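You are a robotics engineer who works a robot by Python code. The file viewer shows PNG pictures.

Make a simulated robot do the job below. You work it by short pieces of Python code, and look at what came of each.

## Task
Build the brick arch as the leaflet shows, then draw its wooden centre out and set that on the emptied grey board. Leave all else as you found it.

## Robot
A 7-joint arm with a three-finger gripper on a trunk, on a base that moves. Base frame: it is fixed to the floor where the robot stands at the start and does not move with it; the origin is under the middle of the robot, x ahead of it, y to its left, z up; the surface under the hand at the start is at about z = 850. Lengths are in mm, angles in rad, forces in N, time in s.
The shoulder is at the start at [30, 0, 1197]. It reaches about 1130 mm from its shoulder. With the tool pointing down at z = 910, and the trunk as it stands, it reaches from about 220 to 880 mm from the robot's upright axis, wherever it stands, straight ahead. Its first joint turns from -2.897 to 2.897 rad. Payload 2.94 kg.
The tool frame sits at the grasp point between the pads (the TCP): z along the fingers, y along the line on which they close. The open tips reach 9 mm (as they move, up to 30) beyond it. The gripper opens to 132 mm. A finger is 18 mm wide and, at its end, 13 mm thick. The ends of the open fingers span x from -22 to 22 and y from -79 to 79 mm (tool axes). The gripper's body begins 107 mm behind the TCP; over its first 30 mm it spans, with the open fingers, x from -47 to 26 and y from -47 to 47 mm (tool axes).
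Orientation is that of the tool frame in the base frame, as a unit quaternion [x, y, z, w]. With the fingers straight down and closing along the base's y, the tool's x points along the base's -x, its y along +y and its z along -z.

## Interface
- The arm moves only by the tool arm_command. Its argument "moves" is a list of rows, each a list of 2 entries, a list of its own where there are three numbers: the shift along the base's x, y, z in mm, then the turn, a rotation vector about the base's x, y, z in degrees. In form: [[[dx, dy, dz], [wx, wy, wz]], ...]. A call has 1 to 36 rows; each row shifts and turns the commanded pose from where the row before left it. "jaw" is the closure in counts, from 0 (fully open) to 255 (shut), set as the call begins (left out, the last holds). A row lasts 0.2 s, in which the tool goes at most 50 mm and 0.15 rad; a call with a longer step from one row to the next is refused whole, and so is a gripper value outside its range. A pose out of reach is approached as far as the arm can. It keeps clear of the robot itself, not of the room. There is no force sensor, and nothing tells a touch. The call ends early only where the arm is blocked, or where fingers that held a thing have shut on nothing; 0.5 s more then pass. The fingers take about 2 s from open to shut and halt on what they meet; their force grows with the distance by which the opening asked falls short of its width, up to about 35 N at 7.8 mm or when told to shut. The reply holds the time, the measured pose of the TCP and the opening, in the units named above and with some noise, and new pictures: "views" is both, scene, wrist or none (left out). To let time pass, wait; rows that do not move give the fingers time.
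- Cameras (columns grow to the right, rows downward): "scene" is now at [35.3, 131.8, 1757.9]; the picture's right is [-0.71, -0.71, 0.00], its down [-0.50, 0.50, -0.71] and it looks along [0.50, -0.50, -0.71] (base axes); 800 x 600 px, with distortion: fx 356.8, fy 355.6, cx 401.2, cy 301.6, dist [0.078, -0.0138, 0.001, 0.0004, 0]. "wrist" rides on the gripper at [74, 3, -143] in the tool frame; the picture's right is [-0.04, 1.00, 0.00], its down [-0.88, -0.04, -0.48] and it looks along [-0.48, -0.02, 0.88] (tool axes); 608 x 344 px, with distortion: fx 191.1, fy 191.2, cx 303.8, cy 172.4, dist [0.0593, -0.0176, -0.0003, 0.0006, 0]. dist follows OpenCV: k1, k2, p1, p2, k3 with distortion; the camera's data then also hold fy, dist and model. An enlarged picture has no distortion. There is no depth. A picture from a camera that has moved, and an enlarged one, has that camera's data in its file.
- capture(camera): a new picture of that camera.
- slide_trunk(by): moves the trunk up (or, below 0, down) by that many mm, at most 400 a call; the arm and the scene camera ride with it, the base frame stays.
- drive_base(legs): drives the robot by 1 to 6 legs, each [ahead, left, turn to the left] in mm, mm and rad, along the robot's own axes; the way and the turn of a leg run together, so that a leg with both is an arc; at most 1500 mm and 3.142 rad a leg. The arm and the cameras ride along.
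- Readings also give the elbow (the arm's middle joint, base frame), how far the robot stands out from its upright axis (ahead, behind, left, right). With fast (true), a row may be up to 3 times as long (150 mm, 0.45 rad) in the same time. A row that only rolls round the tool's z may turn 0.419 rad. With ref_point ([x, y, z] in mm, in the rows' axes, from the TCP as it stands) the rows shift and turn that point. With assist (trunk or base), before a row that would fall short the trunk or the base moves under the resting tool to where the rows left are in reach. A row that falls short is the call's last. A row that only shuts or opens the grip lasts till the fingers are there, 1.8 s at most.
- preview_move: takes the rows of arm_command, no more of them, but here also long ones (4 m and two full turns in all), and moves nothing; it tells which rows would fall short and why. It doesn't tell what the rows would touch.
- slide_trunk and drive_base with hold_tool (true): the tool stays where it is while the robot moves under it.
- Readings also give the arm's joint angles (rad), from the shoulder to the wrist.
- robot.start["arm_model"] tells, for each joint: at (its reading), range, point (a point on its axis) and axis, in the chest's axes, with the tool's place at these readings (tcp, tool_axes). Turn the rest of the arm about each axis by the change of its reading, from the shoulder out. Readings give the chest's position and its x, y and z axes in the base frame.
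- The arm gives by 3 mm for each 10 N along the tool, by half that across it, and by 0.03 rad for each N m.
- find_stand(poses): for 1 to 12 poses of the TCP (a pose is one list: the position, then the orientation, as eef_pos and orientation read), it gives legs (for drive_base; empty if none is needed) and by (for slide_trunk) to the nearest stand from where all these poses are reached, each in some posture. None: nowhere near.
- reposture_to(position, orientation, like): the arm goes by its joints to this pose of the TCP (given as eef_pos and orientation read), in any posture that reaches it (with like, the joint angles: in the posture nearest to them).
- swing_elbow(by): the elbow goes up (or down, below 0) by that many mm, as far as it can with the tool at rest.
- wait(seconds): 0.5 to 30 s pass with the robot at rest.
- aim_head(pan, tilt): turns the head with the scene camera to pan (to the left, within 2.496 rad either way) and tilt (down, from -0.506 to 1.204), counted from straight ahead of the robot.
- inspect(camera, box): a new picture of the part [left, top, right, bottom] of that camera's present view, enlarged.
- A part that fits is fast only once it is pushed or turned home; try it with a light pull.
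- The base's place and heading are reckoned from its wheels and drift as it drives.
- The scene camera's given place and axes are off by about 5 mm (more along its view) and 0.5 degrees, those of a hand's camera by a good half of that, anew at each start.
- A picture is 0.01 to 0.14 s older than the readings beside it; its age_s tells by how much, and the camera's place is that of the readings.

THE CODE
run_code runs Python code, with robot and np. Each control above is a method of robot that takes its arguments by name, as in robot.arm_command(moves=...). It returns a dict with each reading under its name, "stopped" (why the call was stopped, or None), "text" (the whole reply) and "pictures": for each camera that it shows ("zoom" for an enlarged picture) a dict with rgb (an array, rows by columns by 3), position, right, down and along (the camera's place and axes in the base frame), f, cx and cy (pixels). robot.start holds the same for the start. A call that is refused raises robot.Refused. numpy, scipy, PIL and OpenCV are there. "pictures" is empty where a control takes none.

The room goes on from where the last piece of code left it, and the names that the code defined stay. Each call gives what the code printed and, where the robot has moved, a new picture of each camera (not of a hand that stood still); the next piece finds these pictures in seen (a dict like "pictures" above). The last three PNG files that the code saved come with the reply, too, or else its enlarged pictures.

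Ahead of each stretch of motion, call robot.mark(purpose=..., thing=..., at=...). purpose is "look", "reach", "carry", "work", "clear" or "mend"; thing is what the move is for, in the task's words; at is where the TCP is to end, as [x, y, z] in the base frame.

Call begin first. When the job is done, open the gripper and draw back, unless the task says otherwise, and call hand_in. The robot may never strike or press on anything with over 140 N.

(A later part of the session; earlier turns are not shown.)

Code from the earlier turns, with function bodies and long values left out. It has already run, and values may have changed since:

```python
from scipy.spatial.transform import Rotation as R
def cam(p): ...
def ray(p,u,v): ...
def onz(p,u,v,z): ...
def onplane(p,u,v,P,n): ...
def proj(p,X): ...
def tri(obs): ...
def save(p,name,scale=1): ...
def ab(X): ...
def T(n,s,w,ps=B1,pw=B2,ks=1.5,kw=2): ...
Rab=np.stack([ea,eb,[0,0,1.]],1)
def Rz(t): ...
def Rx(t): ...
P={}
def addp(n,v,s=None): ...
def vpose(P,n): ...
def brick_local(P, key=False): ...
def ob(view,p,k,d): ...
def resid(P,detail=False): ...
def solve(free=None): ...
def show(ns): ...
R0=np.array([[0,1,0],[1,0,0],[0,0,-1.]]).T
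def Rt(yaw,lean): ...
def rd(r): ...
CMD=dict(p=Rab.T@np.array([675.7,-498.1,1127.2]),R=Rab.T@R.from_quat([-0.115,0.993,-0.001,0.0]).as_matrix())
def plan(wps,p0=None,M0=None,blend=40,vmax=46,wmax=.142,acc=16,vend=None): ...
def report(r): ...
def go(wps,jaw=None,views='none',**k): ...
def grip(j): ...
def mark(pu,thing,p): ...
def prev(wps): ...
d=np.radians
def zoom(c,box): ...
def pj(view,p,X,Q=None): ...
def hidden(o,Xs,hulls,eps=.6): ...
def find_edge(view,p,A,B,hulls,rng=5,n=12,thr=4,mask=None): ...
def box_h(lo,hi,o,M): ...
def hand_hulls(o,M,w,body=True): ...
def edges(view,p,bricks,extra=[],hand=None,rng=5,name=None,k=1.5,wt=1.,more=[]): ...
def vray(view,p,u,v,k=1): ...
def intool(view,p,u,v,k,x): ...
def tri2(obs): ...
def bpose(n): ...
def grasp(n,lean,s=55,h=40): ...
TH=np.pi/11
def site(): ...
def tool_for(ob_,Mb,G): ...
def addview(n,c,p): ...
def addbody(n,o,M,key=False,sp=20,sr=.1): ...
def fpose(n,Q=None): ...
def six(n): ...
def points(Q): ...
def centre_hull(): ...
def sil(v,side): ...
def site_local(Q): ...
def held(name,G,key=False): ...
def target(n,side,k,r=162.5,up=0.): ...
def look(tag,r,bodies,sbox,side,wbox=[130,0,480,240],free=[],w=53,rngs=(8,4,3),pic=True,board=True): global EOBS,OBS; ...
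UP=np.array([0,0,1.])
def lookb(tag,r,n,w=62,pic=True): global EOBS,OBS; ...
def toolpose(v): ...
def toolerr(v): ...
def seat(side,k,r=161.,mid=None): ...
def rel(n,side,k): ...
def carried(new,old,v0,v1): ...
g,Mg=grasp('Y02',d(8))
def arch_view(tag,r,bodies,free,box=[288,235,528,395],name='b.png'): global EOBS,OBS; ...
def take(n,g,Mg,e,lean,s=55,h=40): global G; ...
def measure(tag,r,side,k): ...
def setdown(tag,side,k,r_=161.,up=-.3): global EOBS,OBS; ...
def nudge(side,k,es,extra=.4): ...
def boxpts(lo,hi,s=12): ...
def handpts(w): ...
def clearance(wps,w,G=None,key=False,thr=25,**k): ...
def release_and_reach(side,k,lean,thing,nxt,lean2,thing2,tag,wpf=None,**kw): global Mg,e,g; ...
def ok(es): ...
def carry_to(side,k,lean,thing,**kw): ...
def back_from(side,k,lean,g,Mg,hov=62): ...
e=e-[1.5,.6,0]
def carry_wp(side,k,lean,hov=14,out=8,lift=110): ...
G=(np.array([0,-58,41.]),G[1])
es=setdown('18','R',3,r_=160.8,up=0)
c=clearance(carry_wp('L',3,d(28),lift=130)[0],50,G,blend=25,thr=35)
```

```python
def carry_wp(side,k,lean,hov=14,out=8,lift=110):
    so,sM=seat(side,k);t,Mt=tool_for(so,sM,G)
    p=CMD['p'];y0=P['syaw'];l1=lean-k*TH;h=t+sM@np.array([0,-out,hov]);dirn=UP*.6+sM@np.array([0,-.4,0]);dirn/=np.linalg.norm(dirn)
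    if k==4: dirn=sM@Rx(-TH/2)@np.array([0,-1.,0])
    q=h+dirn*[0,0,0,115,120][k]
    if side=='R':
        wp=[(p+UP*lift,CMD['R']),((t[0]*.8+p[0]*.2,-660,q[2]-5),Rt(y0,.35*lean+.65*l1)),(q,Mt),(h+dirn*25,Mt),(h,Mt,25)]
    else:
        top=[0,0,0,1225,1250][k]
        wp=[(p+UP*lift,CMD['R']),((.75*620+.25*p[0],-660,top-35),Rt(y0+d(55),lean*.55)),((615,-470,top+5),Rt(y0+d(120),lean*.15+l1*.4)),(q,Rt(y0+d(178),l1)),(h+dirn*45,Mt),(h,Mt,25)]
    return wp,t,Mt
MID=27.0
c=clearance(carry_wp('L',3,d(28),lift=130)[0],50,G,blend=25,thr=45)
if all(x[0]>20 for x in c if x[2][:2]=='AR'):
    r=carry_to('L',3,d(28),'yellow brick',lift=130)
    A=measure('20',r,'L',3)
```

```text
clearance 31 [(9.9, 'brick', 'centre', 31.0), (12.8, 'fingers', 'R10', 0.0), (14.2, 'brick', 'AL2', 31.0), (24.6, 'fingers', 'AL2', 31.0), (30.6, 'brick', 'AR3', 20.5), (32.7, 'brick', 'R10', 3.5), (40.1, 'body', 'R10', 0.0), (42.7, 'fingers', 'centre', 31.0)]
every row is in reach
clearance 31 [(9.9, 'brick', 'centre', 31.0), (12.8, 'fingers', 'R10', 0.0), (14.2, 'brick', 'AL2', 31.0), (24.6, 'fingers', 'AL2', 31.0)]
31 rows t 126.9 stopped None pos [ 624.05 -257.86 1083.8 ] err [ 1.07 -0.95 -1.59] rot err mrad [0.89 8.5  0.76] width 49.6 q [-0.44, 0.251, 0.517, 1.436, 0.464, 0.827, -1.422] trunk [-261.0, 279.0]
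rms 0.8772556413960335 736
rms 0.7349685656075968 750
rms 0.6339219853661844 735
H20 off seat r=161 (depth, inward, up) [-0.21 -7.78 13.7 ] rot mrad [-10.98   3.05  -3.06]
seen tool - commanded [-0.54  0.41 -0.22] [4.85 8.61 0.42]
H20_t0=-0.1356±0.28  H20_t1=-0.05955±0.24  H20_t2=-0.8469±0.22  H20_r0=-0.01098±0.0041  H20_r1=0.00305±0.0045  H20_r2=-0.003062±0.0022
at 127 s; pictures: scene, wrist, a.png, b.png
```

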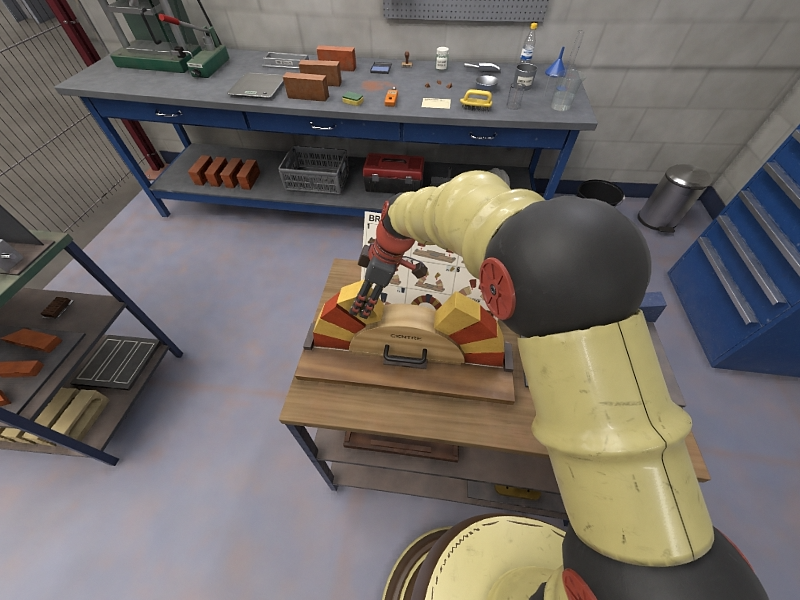

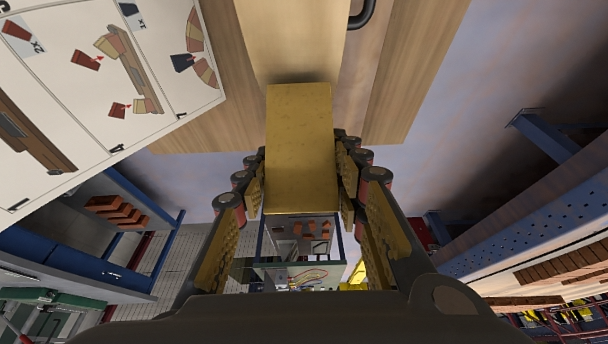

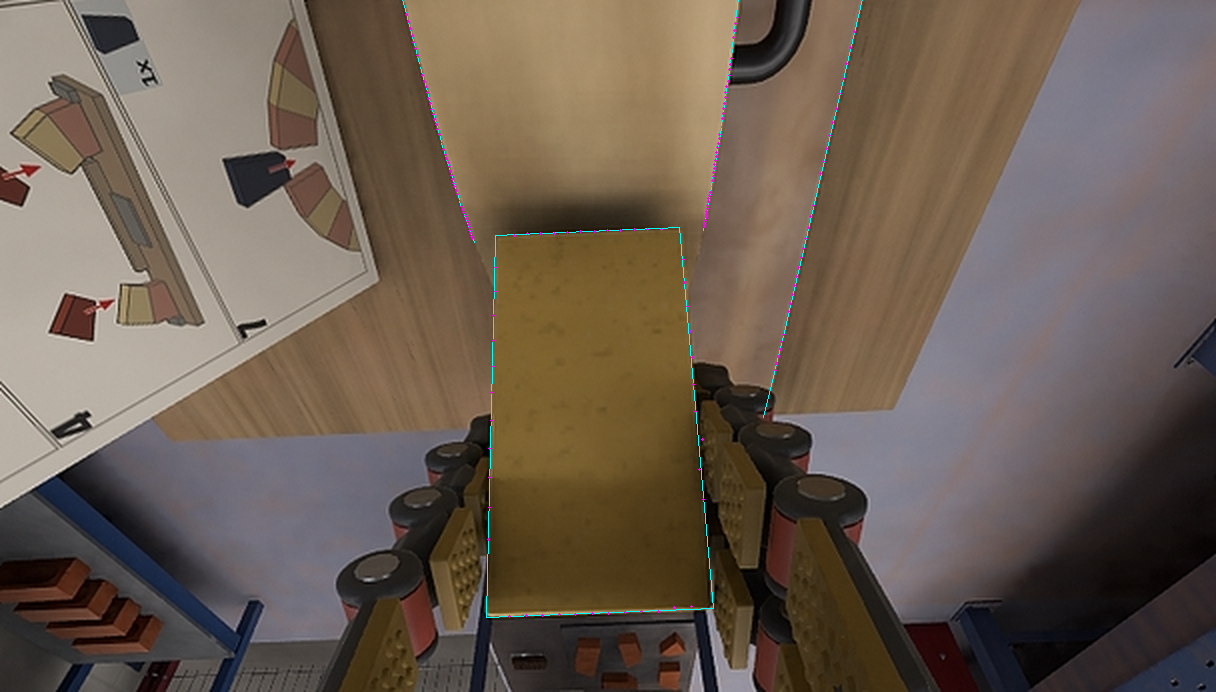

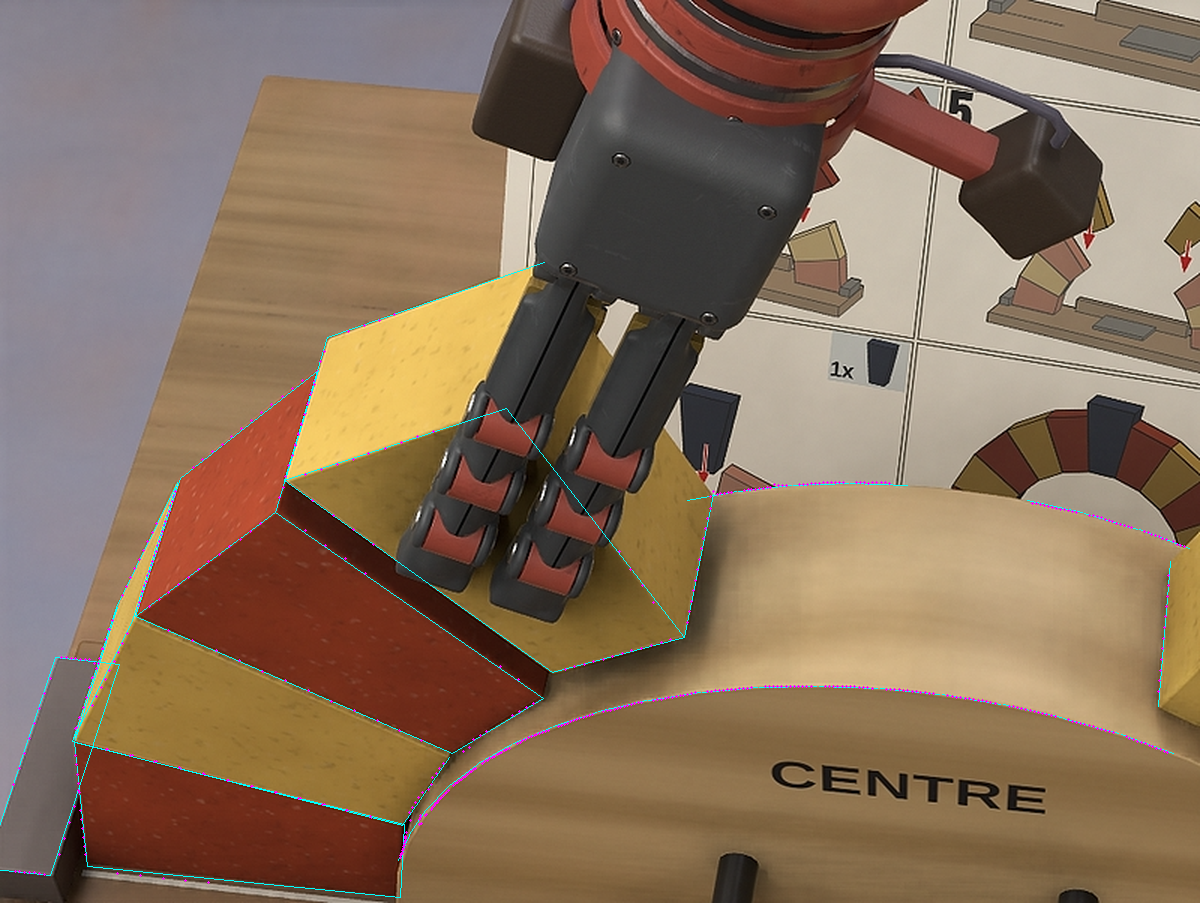

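```python
def back_from(side,k,lean,g,Mg,hov=66):
    p=CMD['p'];y0=P['syaw'];l0=lean-k*TH;l1=np.arcsin(Mg[2,0]);sM=seat(side,k)[1]
    dirn=-CMD['R'][:,2]*.4+UP*.6+sM@np.array([0,-.25,0]);q=p+dirn/np.linalg.norm(dirn)*100;h=g+UP*hov
    if side=='R':
        return [(q,CMD['R']),((g[0]*.4+p[0]*.6,-660,q[2]-35),Rt(y0,.5*l1+.5*l0)),(h+UP*30,Mg),(h,Mg,25)]
    top=[1105,1110,1140,1190,1215][k]
    return [(q,CMD['R']),((618,q[1]-45,top-5),Rt(y0+d(165),l0*.8)),((612,-470,top+5),Rt(y0+d(115),l0*.3)),((.6*612+.4*g[0],-650,top-50),Rt(y0+d(55),l1*.4)),(h+UP*35,Mg),(h,Mg,25)]
es=setdown('20','L',3,r_=160.8,up=0)
if ok(es): r=release_and_reach('L',3,d(28),'yellow brick','R10',d(40),'red brick','21',s=66,h=43)
```

```text
3 rows t 127.8 stopped None pos [ 622.76 -252.83 1072.  ] err [-0.03 -1.05  1.61] rot err mrad [ 0.68  0.79 -2.03] width 49.6 q [-0.454, 0.264, 0.527, 1.435, 0.459, 0.799, -1.417] trunk [-261.0, 279.0]
rms 0.13975853526450988 111
rms 0.13952443337574955 111
AL3 off seat r=161 (depth, inward, up) [ 0.29 -1.39  2.87] rot mrad [-3.05  8.14  3.61]
rms 0.9093817741196288 553
rms 0.7401198675880637 548
AL3 off seat r=161 (depth, inward, up) [-0.14 -1.28  1.95] rot mrad [-3.73  8.26  4.11]
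every row is in reach
clearance 29 [(6.1, 'fingers', 'AL3', 0.0), (10.0, 'fingers', 'R10', 29.0), (10.0, 'fingers', 'R20', 29.0), (10.9, 'fingers', 'AL2', 0.0)]
t 128.9 stopped None pos [ 621.45 -251.4  1070.4 ] err [-1.34  0.39  0.01] rot err mrad [ 0.68  0.79 -2.03] width 62.7 q [-0.454, 0.267, 0.525, 1.431, 0.459, 0.801, -1.415] trunk [-261.0, 279.0]
29 rows t 135.7 stopped None pos [ 669.54 -767.14  972.7 ] err [ 0.92 -0.49 -2.45] rot err mrad [-0.67  3.42 -0.76] width 62.7 q [0.504, 0.637, 0.449, 1.278, 0.642, 1.232, 0.712] trunk [-261.0, 279.0]
rms 0.27045211069443925 110
rms 0.2576604085348031 111
rms 0.2589842501202708 111
seen tool - commanded [ 1.3   0.61 -1.54] [ 0.77  3.72 -2.04]
rms 0.9345132131871837 1038
rms 0.5260202279823065 1018
rms 0.4662253794676618 1041
AR3 off seat r=161 (depth, inward, up) [ 2.94  0.67 -0.  ] rot mrad [-0.    0.   -3.06]
AL3 off seat r=161 (depth, inward, up) [-1.54  1.47 -0.  ] rot mrad [ 0.   -0.    0.82]
at 136 s; pictures: scene, wrist, a.png, b.png, c.png
```

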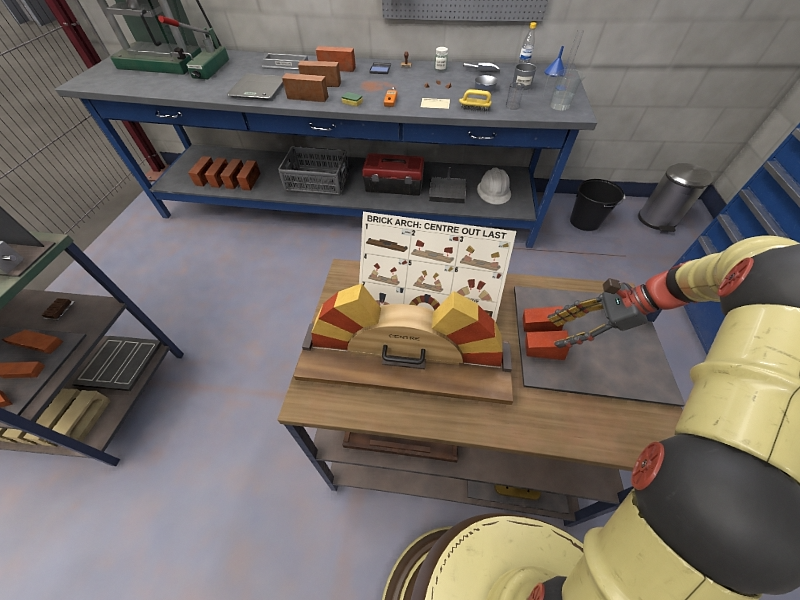

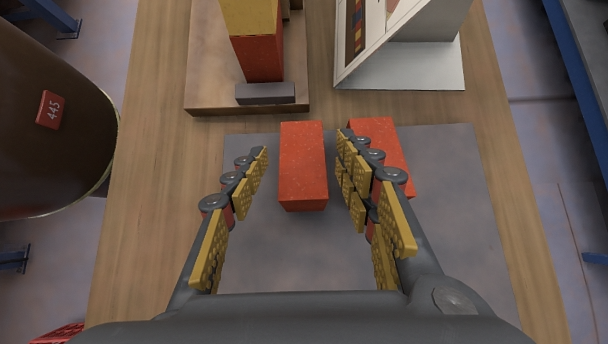

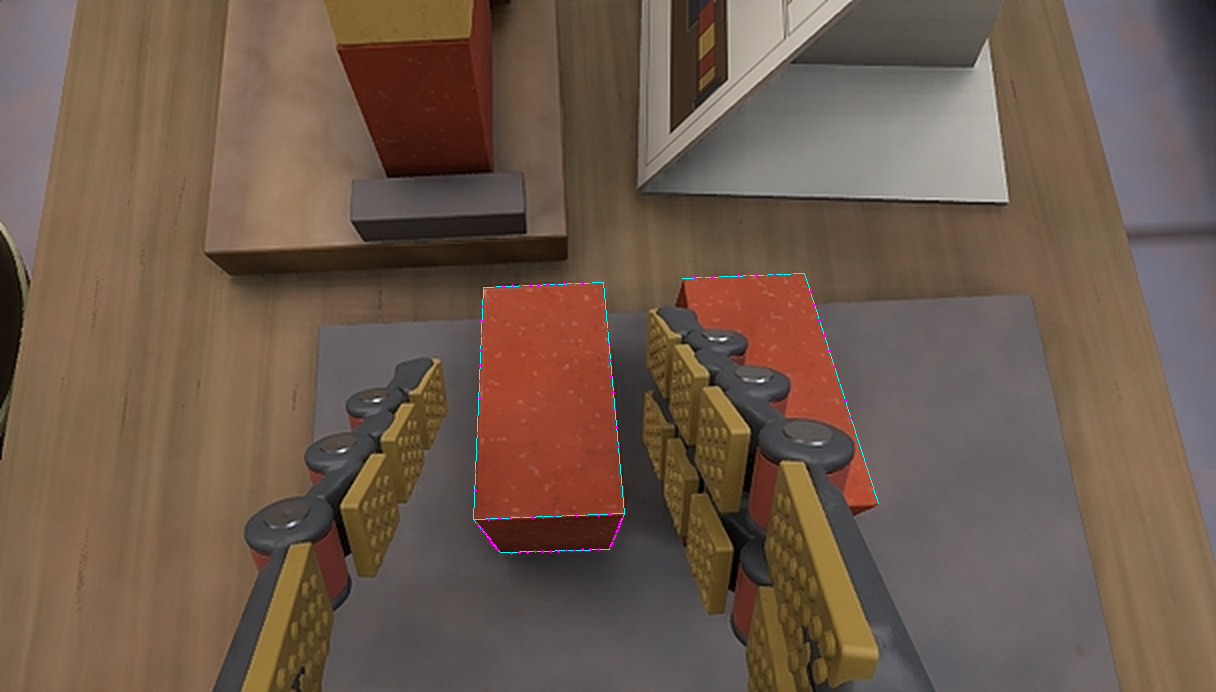

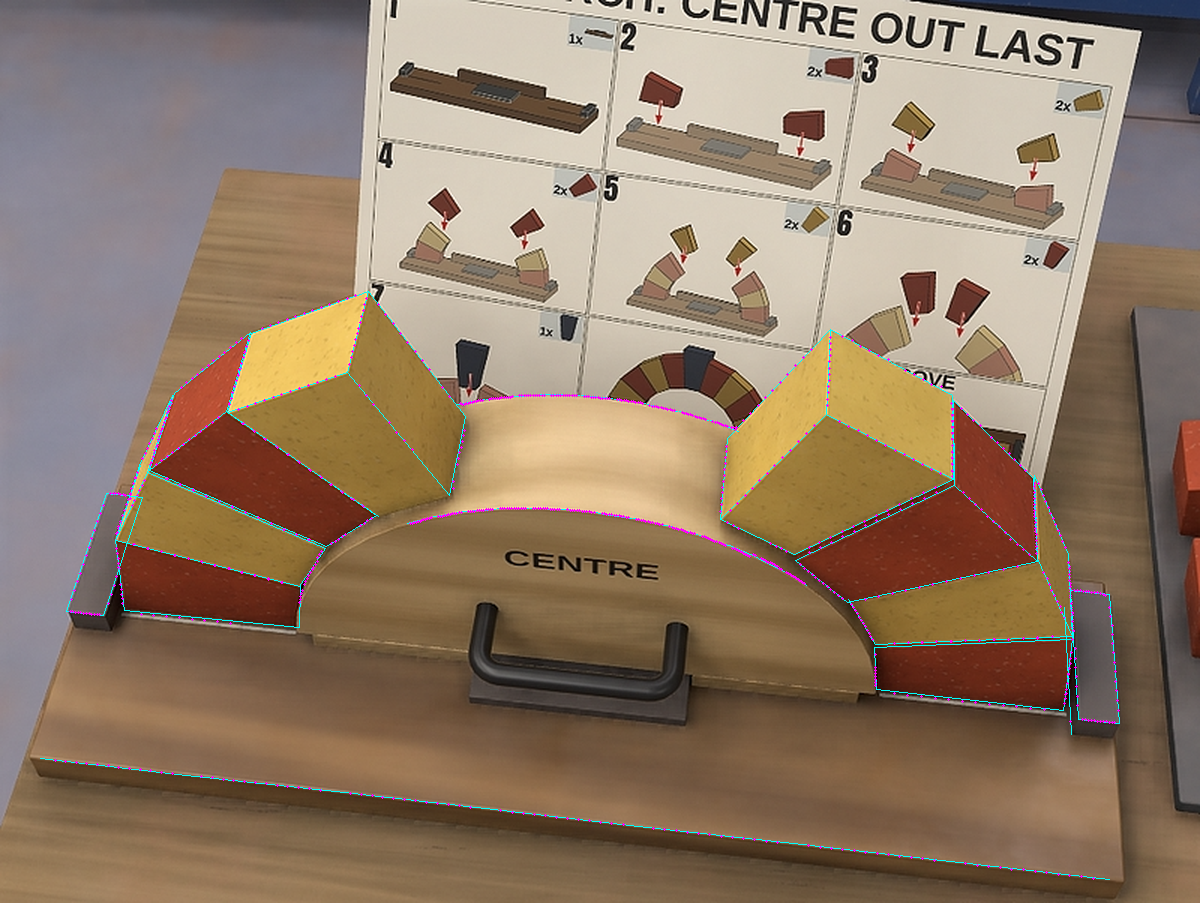

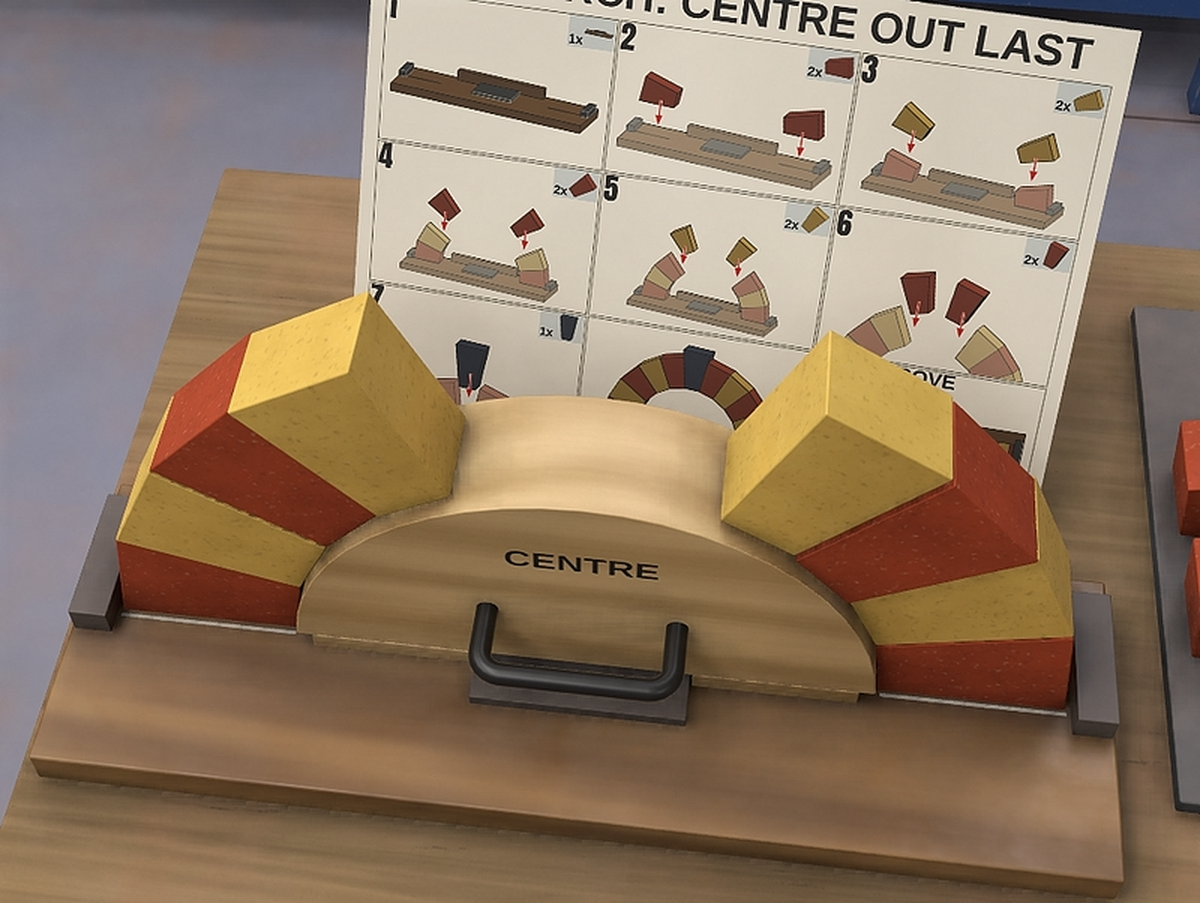

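```python
MID=27.7
take('R10',g,Mg,e,d(40),s=66,h=43)
c=clearance(carry_wp('R',4,d(40),lift=130,out=10,hov=12)[0],50,G,blend=25,thr=45)
if min(x[0] for x in c)>9:
    r=carry_to('R',4,d(40),'red brick',lift=130,out=10,hov=12)
    A=measure('22',r,'R',4)
```

```text
4 rows t 136.9 stopped None pos [ 667.48 -765.84  908.8 ] err [-0.36  0.81 -1.12] rot err mrad [ 0.49  1.94 -1.3 ] width 62.7 q [0.506, 0.726, 0.48, 1.241, 0.661, 1.166, 0.656] trunk [-261.0, 279.0]
t 138.1 stopped None pos [ 668.15 -766.92  909.  ] err [ 0.31 -0.27 -0.92] rot err mrad [ 0.61  2.9  -3.94] width 49.4 q [0.506, 0.726, 0.48, 1.241, 0.663, 1.166, 0.656] trunk [-261.0, 279.0]
clearance 18 [(11.5, 'brick', 'centre', 18.0), (12.2, 'brick', 'AR3', 18.0), (12.8, 'fingers', 'R20', 0.0), (23.5, 'fingers', 'AR3', 18.0), (33.1, 'brick', 'R20', 2.0)]
every row is in reach
clearance 18 [(11.5, 'brick', 'centre', 18.0), (12.2, 'brick', 'AR3', 18.0), (12.8, 'fingers', 'R20', 0.0), (23.5, 'fingers', 'AR3', 18.0)]
18 rows t 142.9 stopped None pos [ 620.92 -413.75 1115.4 ] err [-1.87 -1.35 -0.2 ] rot err mrad [ 1.35  1.06 -6.82] width 49.4 q [-0.524, 0.335, 0.391, 1.421, -0.398, 1.25, 2.283] trunk [-261.0, 279.0]
rms 1.040201866663622 696
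rms 0.660373958295838 656
rms 0.5170627233216096 643
H22 off seat r=161 (depth, inward, up) [ -1.83 -12.42   9.4 ] rot mrad [-1.42 -2.18 -9.6 ]
seen tool - commanded [-1.22 -3.5   0.96] [ 0.28  0.69 -1.88]
H22_t0=-1.293±0.25  H22_t1=-2.46±0.32  H22_t2=-2.673±0.81  H22_r0=-0.001422±0.0031  H22_r1=-0.002182±0.0041  H22_r2=-0.009596±0.002
at 143 s; pictures: scene, wrist, a.png, b.png
```

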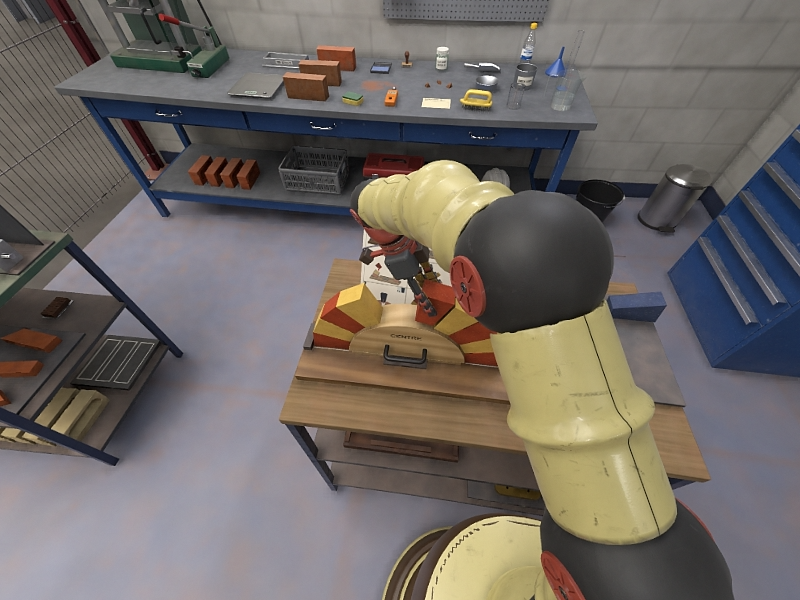

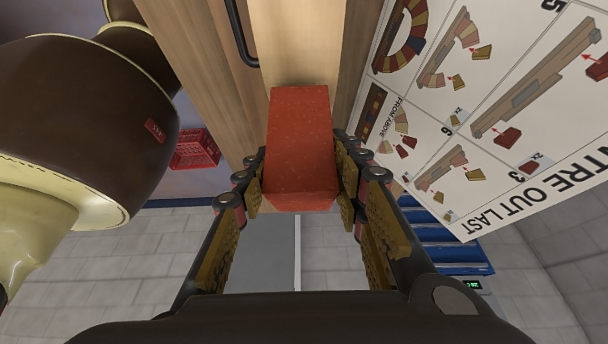

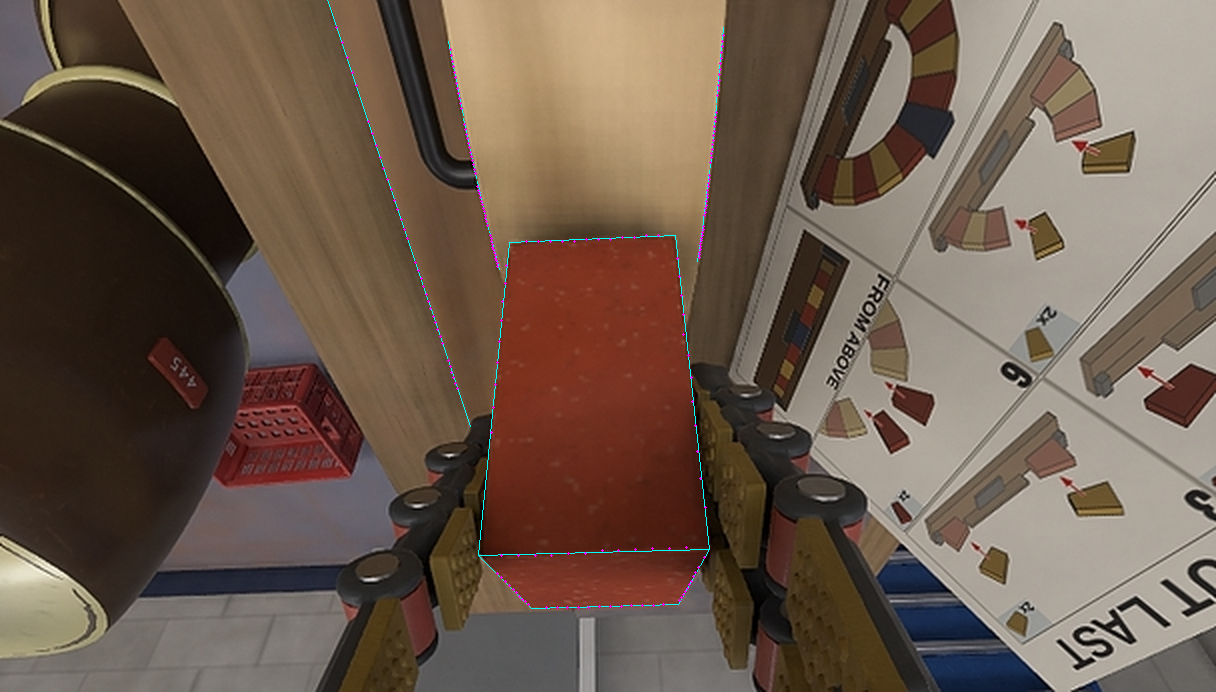

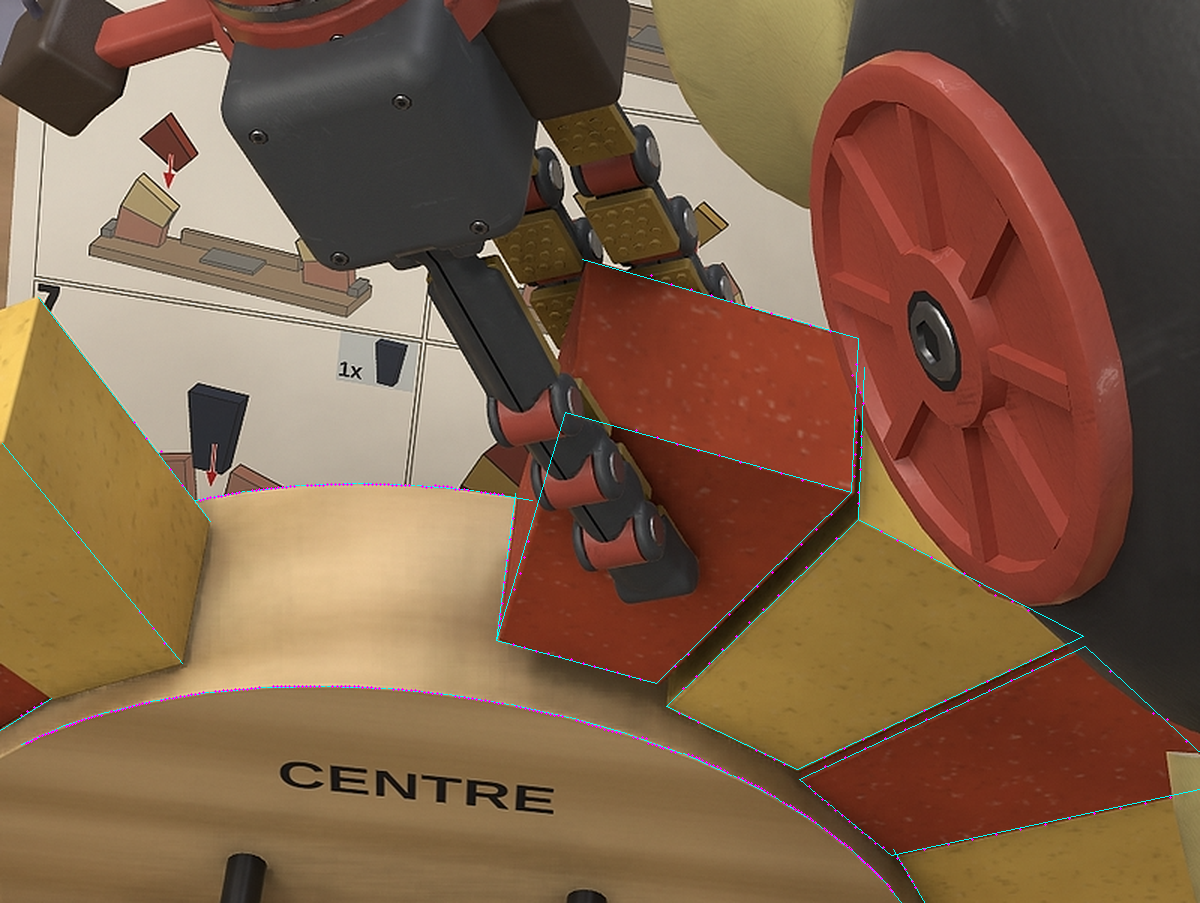

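```python
es=setdown('22','R',4,r_=160.5,up=0)
if ok(es) and es[2]<2.2: r=release_and_reach('R',4,d(40),'red brick','R20',d(42),'red brick','23',s=68,h=43)
```

```text
3 rows t 143.7 stopped None pos [ 622.99 -415.47 1101.5 ] err [-1.62  0.12  1.55] rot err mrad [ 0.42 -2.51  1.73] width 49.4 q [-0.518, 0.351, 0.401, 1.417, -0.403, 1.229, 2.279] trunk [-261.0, 279.0]
rms 0.13333351205472077 139
rms 0.13752311583900206 141
AR4 off seat r=161 (depth, inward, up) [0.46 0.32 2.01] rot mrad [-0.11 -5.61 -3.95]
rms 0.952722577699662 458
rms 0.5337146828837261 443
AR4 off seat r=161 (depth, inward, up) [ 0.47 -0.68  1.29] rot mrad [ 2.14 -5.79 -3.33]
every row is in reach
clearance 16 [(4.3, 'fingers', 'AR4', 0.0), (9.7, 'fingers', 'R20', 16.0), (14.1, 'fingers', 'AR3', 0.0)]
t 144.8 stopped None pos [ 623.21 -415.42 1097.9 ] err [-1.4   0.18 -2.05] rot err mrad [0.74 0.23 1.11] width 62.4 q [-0.518, 0.354, 0.403, 1.417, -0.403, 1.225, 2.283] trunk [-261.0, 279.0]
16 rows t 149.1 stopped None pos [ 749.47 -769.22  975.9 ] err [-0.88 -0.1   0.75] rot err mrad [-1.    2.92 -4.87] width 62.4 q [0.464, 0.833, 0.358, 1.028, 0.663, 1.351, 0.826] trunk [-261.0, 279.0]
rms 0.31515680141125035 90
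rms 0.2866697417931486 90
rms 0.2840232803536192 90
seen tool - commanded [-0.33  1.01  1.2 ] [-0.95  5.25 -6.08]
rms 0.9122610585446187 1069
rms 0.5381224069622639 1073
rms 0.48739772857044883 1074
AL3 off seat r=161 (depth, inward, up) [-0.99  1.73 -0.  ] rot mrad [ 0.  -0.  -0.2]
AR4 off seat r=161 (depth, inward, up) [2.62 1.75 0.  ] rot mrad [ 0.   -0.   -0.44]
at 149 s; pictures: scene, wrist, a.png, b.png, c.png
```

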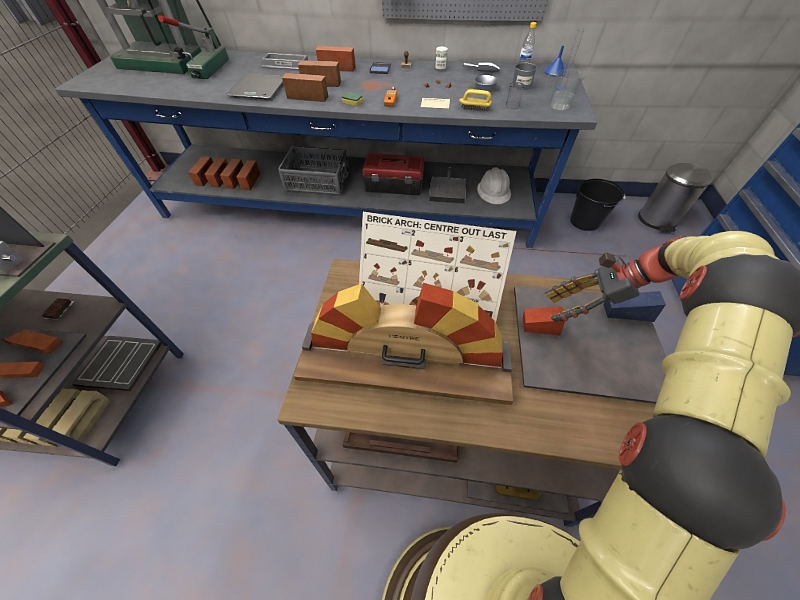

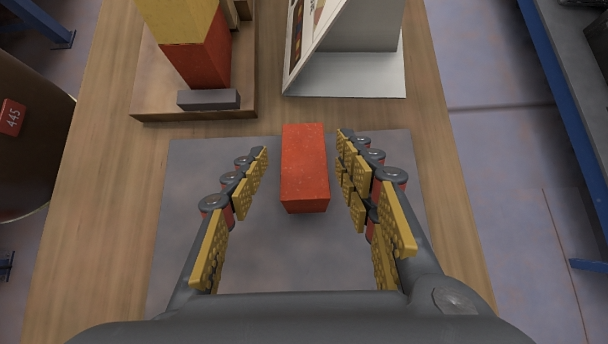

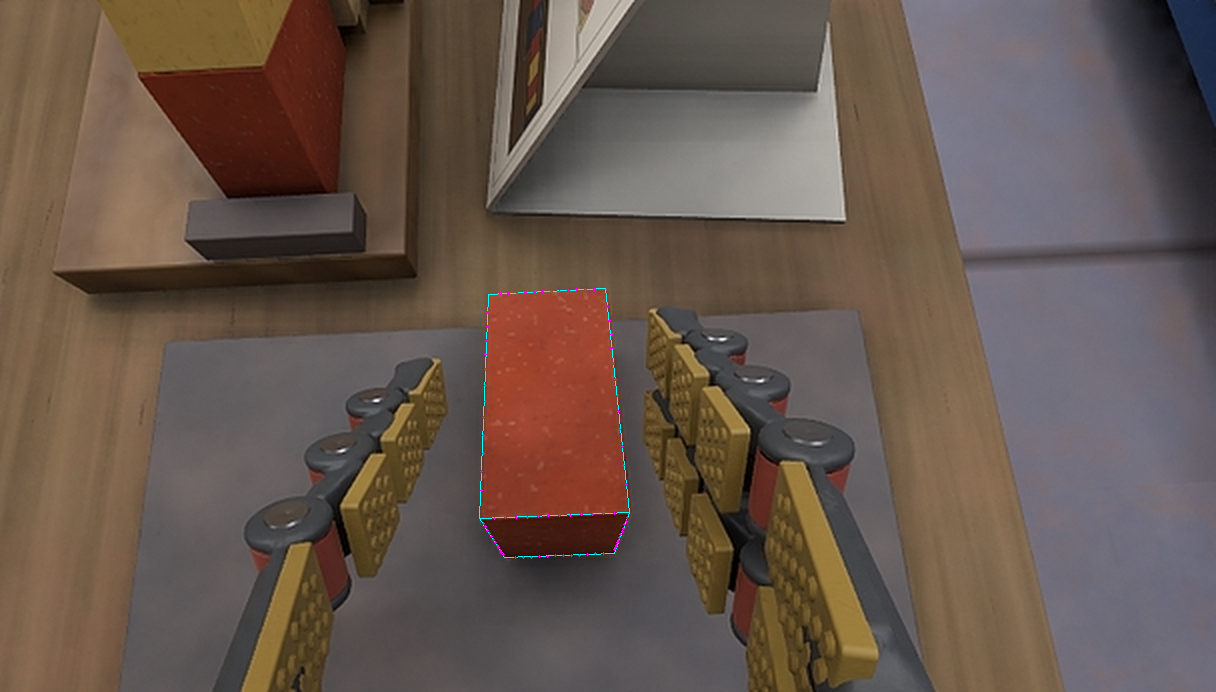

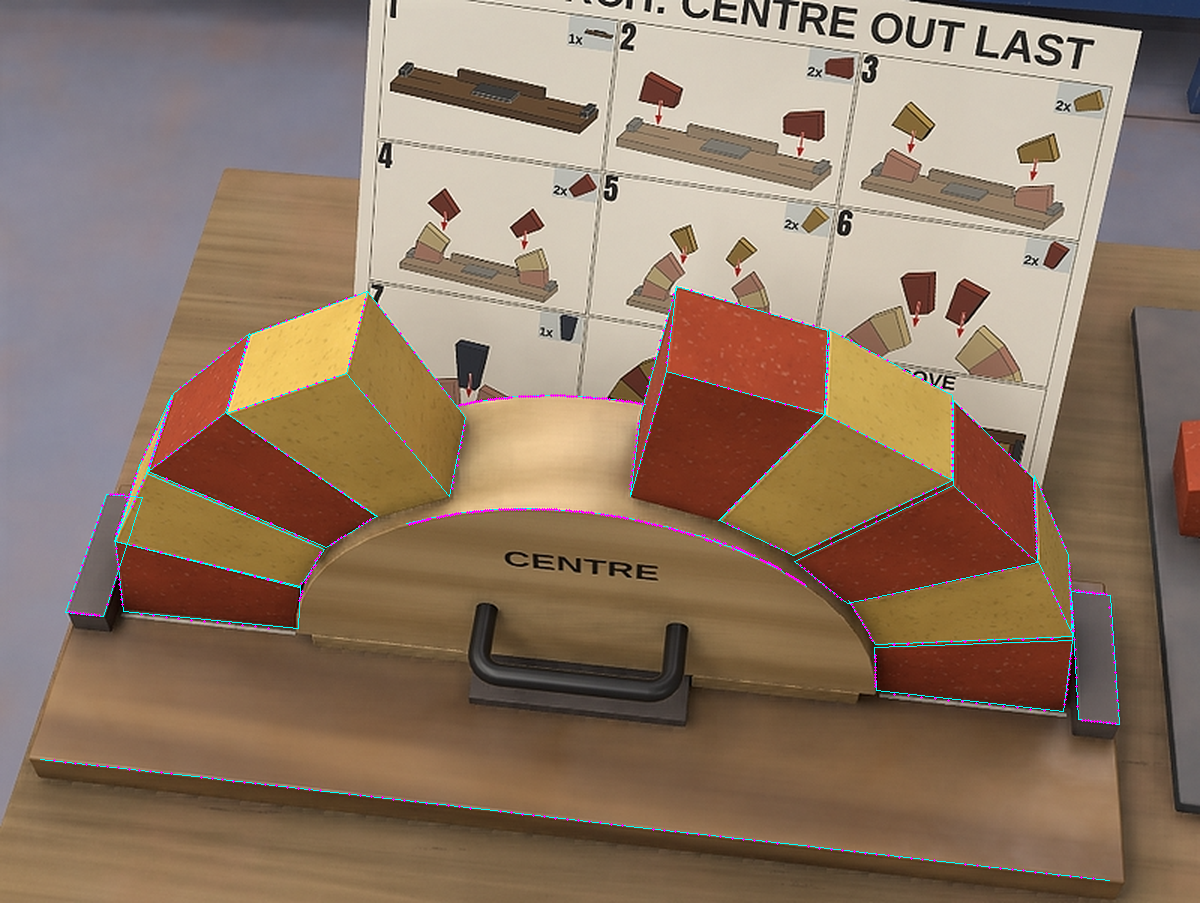

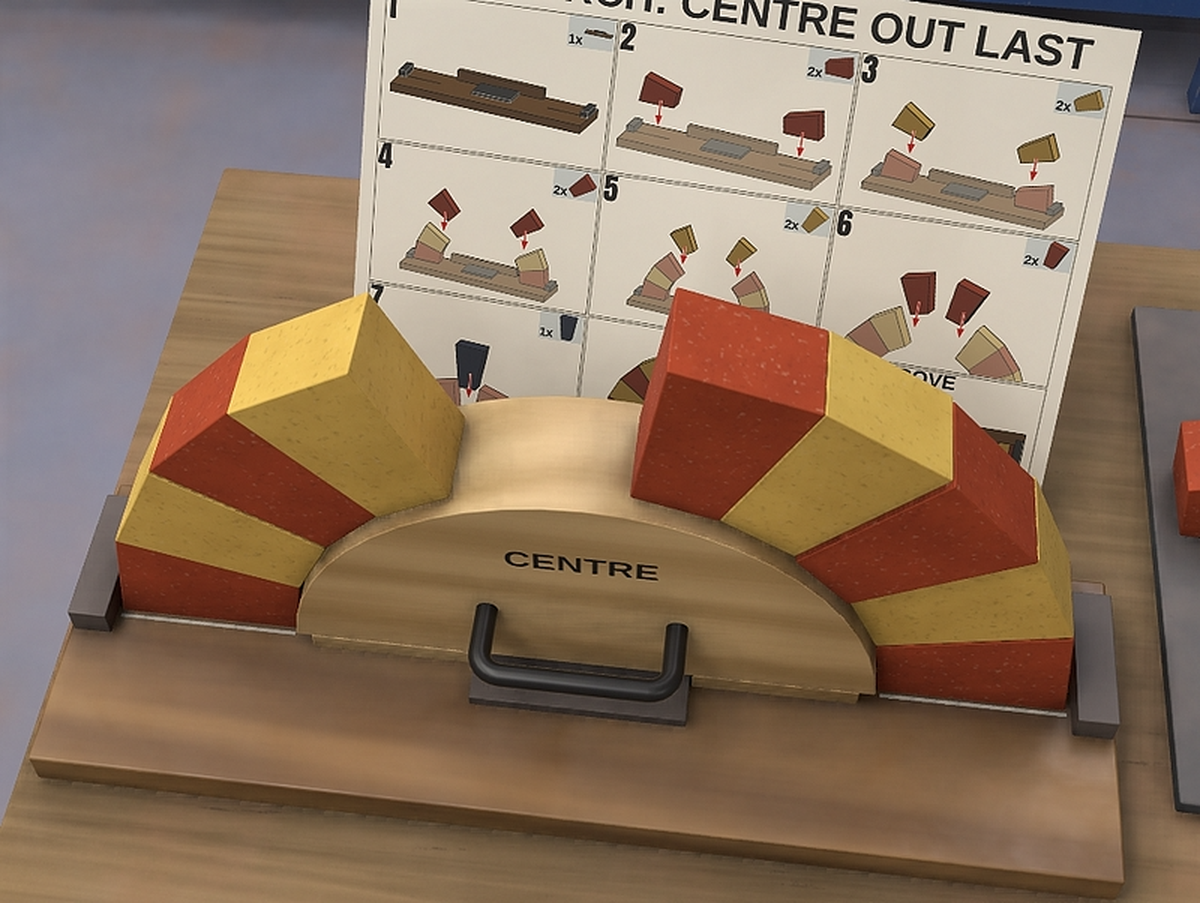

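```python
MID=28.2
take('R20',g,Mg,e,d(42),s=68,h=43)
c=clearance(carry_wp('L',4,d(42),lift=110,out=10,hov=12)[0],50,G,blend=25,thr=55)
if min(x[0] for x in c)>9 and all(x[0]>20 for x in c if x[2][:2]=='AR'):
    r=carry_to('L',4,d(42),'red brick',lift=110,out=10,hov=12)
    A=measure('24',r,'L',4)
```

```text
5 rows t 151.2 stopped None pos [ 749.7  -769.99  908.6 ] err [-0.85 -0.87  0.05] rot err mrad [-1.    2.92 -4.87] width 62.4 q [0.464, 0.927, 0.377, 0.986, 0.675, 1.293, 0.778] trunk [-261.0, 279.0]
t 152.4 stopped None pos [ 749.78 -770.11  908.4 ] err [-0.78 -0.99 -0.15] rot err mrad [ 2.19  3.05 -6.15] width 49.5 q [0.464, 0.927, 0.377, 0.986, 0.675, 1.295, 0.778] trunk [-261.0, 279.0]
clearance 31 [(11.5, 'brick', 'centre', 31.0), (11.9, 'brick', 'AL3', 31.0), (23.2, 'fingers', 'AL3', 31.0), (23.3, 'brick', 'AR4', 23.0), (39.7, 'brick', 'AR3', 20.5), (40.5, 'fingers', 'AR4', 31.0), (53.5, 'fingers', 'centre', 31.0)]
every row is in reach
clearance 31 [(11.5, 'brick', 'centre', 31.0), (11.9, 'brick', 'AL3', 31.0), (23.2, 'fingers', 'AL3', 31.0), (23.3, 'brick', 'AR4', 23.0)]
31 rows t 159.7 stopped None pos [ 622.68 -315.88 1117.8 ] err [-1.16 -0.61  0.67] rot err mrad [-4.78  7.34 -6.  ] width 49.5 q [-0.337, 0.154, 0.538, 1.484, 0.501, 0.887, -1.525] trunk [-261.0, 279.0]
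rms 0.9820421464446231 757
rms 0.7801816481529577 779
rms 0.6888183642640802 770
H24 off seat r=161 (depth, inward, up) [  0.61 -12.03  11.94] rot mrad [ 6.99  4.9  -6.38]
seen tool - commanded [-1.36  1.42  1.95] [-3.84  6.71 -5.56]
H24_t0=0.8085±0.25  H24_t1=-1.854±0.25  H24_t2=0.2942±0.17  H24_r0=0.006985±0.0022  H24_r1=0.004905±0.0036  H24_r2=-0.006379±0.0021
at 160 s; pictures: scene, wrist, a.png, b.png
```

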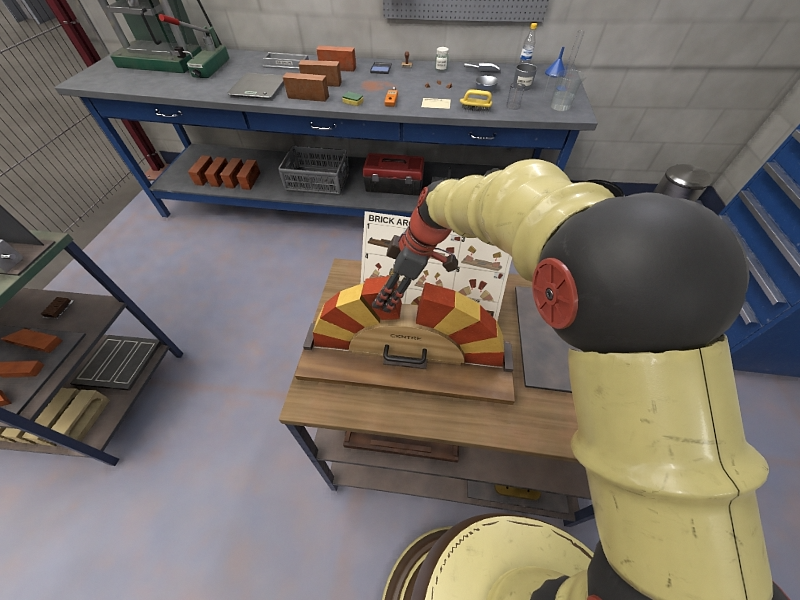

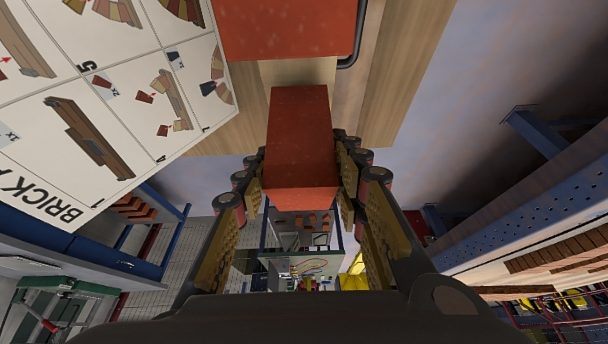

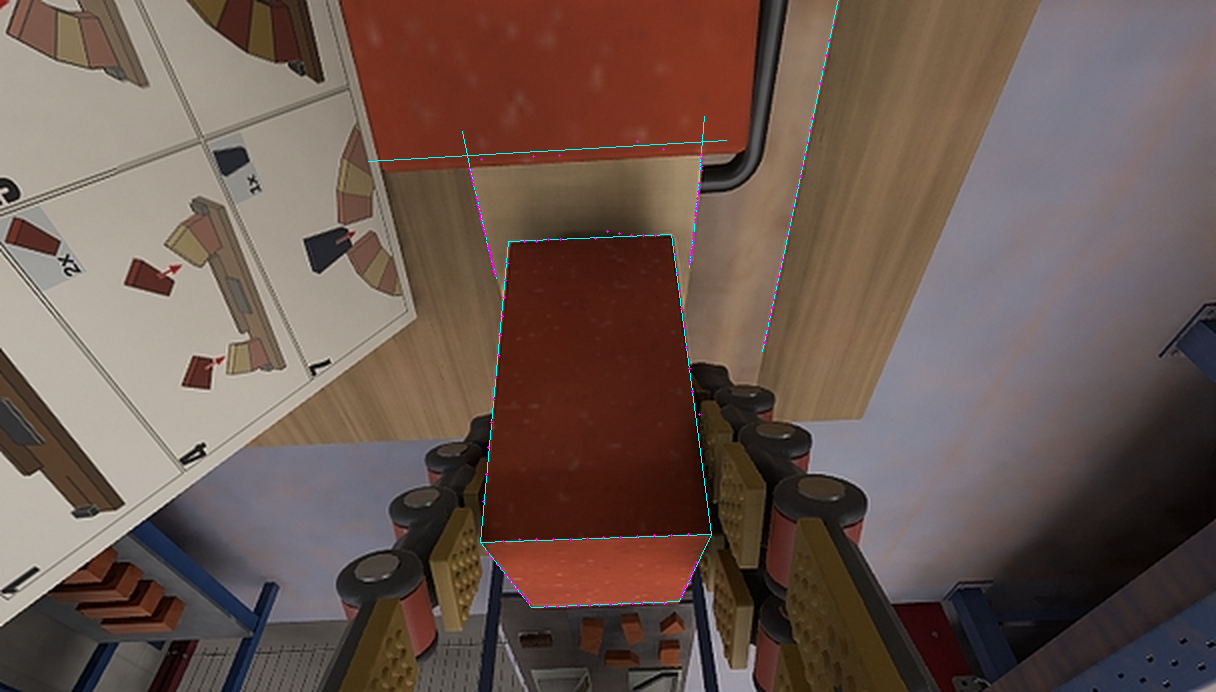

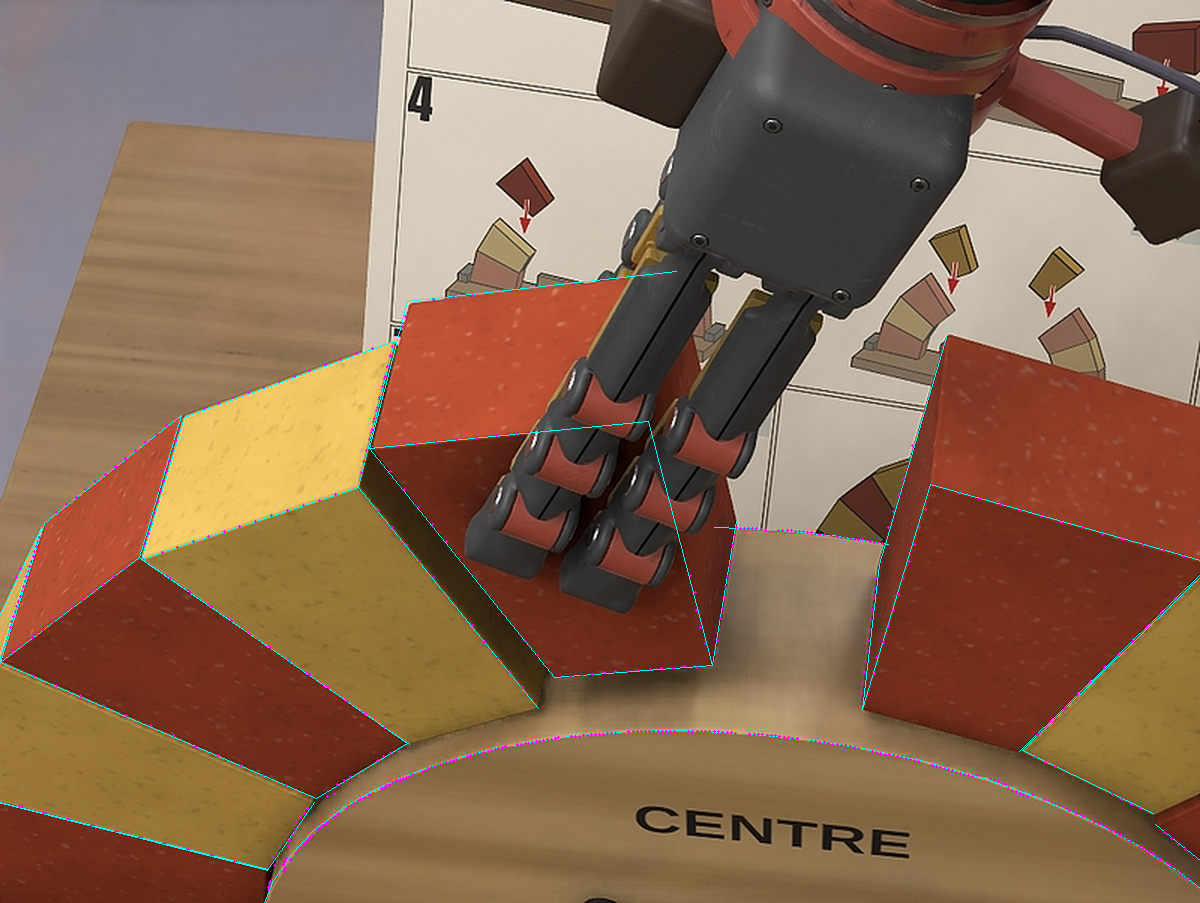

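```python
es=setdown('24','L',4,r_=160.3,up=0)
def pose7(p,M): return list(map(float,Rab@np.array(p,float)))+list(map(float,R.from_matrix(Rab@M).as_quat()))
def Ry(t): return R.from_rotvec([0,t,0]).as_matrix()
for l in(45,52):
    gk,Mk=grasp('B32',d(l),s=98,h=44);Gk=(np.array([0,-98,44.]),Rx(d(l))@R0)
    for side in 'RL':
        tk,Mtk=tool_for(*seat(side,5),Gk);Mh=Ry(-d(25))@R0
        print(l,side,tk,robot.find_stand(poses=[pose7(gk,Mk),pose7(gk+UP*90,Mk),pose7(tk,Mtk),pose7(tk+UP*130,Mtk),pose7((543,-364,925),Mh),pose7((440,-364,930),Mh),pose7((620,-875,910),Mh)]))
print(Mh)
```

```text
4 rows t 160.8 stopped None pos [ 624.59 -311.7  1103.7 ] err [ 0.1  -2.01  3.11] rot err mrad [-3.49  1.37 -1.44] width 49.5 q [-0.342, 0.169, 0.553, 1.477, 0.517, 0.86, -1.55] trunk [-265.0, 275.0]
rms 0.6884787453607557 99
rms 0.28477038840996943 101
AL4 off seat r=161 (depth, inward, up) [-1.01 -0.22  3.36] rot mrad [0.23 0.78 2.68]
rms 0.8771664860588018 568
rms 0.7179485704711671 577
AL4 off seat r=161 (depth, inward, up) [-0.71 -0.98  2.16] rot mrad [1.27 0.88 2.7 ]
45 R [ 623.61 -357.49 1140.24] {'stopped': None, 'text': 'legs: None\nby: None', 'legs': None, 'by': None, 'pictures': {}}
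45 L [ 623.53 -370.88 1140.24] {'stopped': None, 'text': 'legs: [[0.0, -375.0, 0.0]]\nby: 0.0', 'legs': [[0.0, -375.0, 0.0]], 'by': 0.0, 'pictures': {}}
52 R [ 623.61 -357.49 1140.24] {'stopped': None, 'text': 'legs: None\nby: None', 'legs': None, 'by': None, 'pictures': {}}
52 L [ 623.53 -370.88 1140.24] {'stopped': None, 'text': 'legs: [[0.0, -375.0, 0.0]]\nby: 0.0', 'legs': [[0.0, -375.0, 0.0]], 'by': 0.0, 'pictures': {}}
[[ 0.    0.91  0.42]
 [ 1.    0.    0.  ]
 [ 0.    0.42 -0.91]]
at 161 s; pictures: scene, wrist, d.png
```

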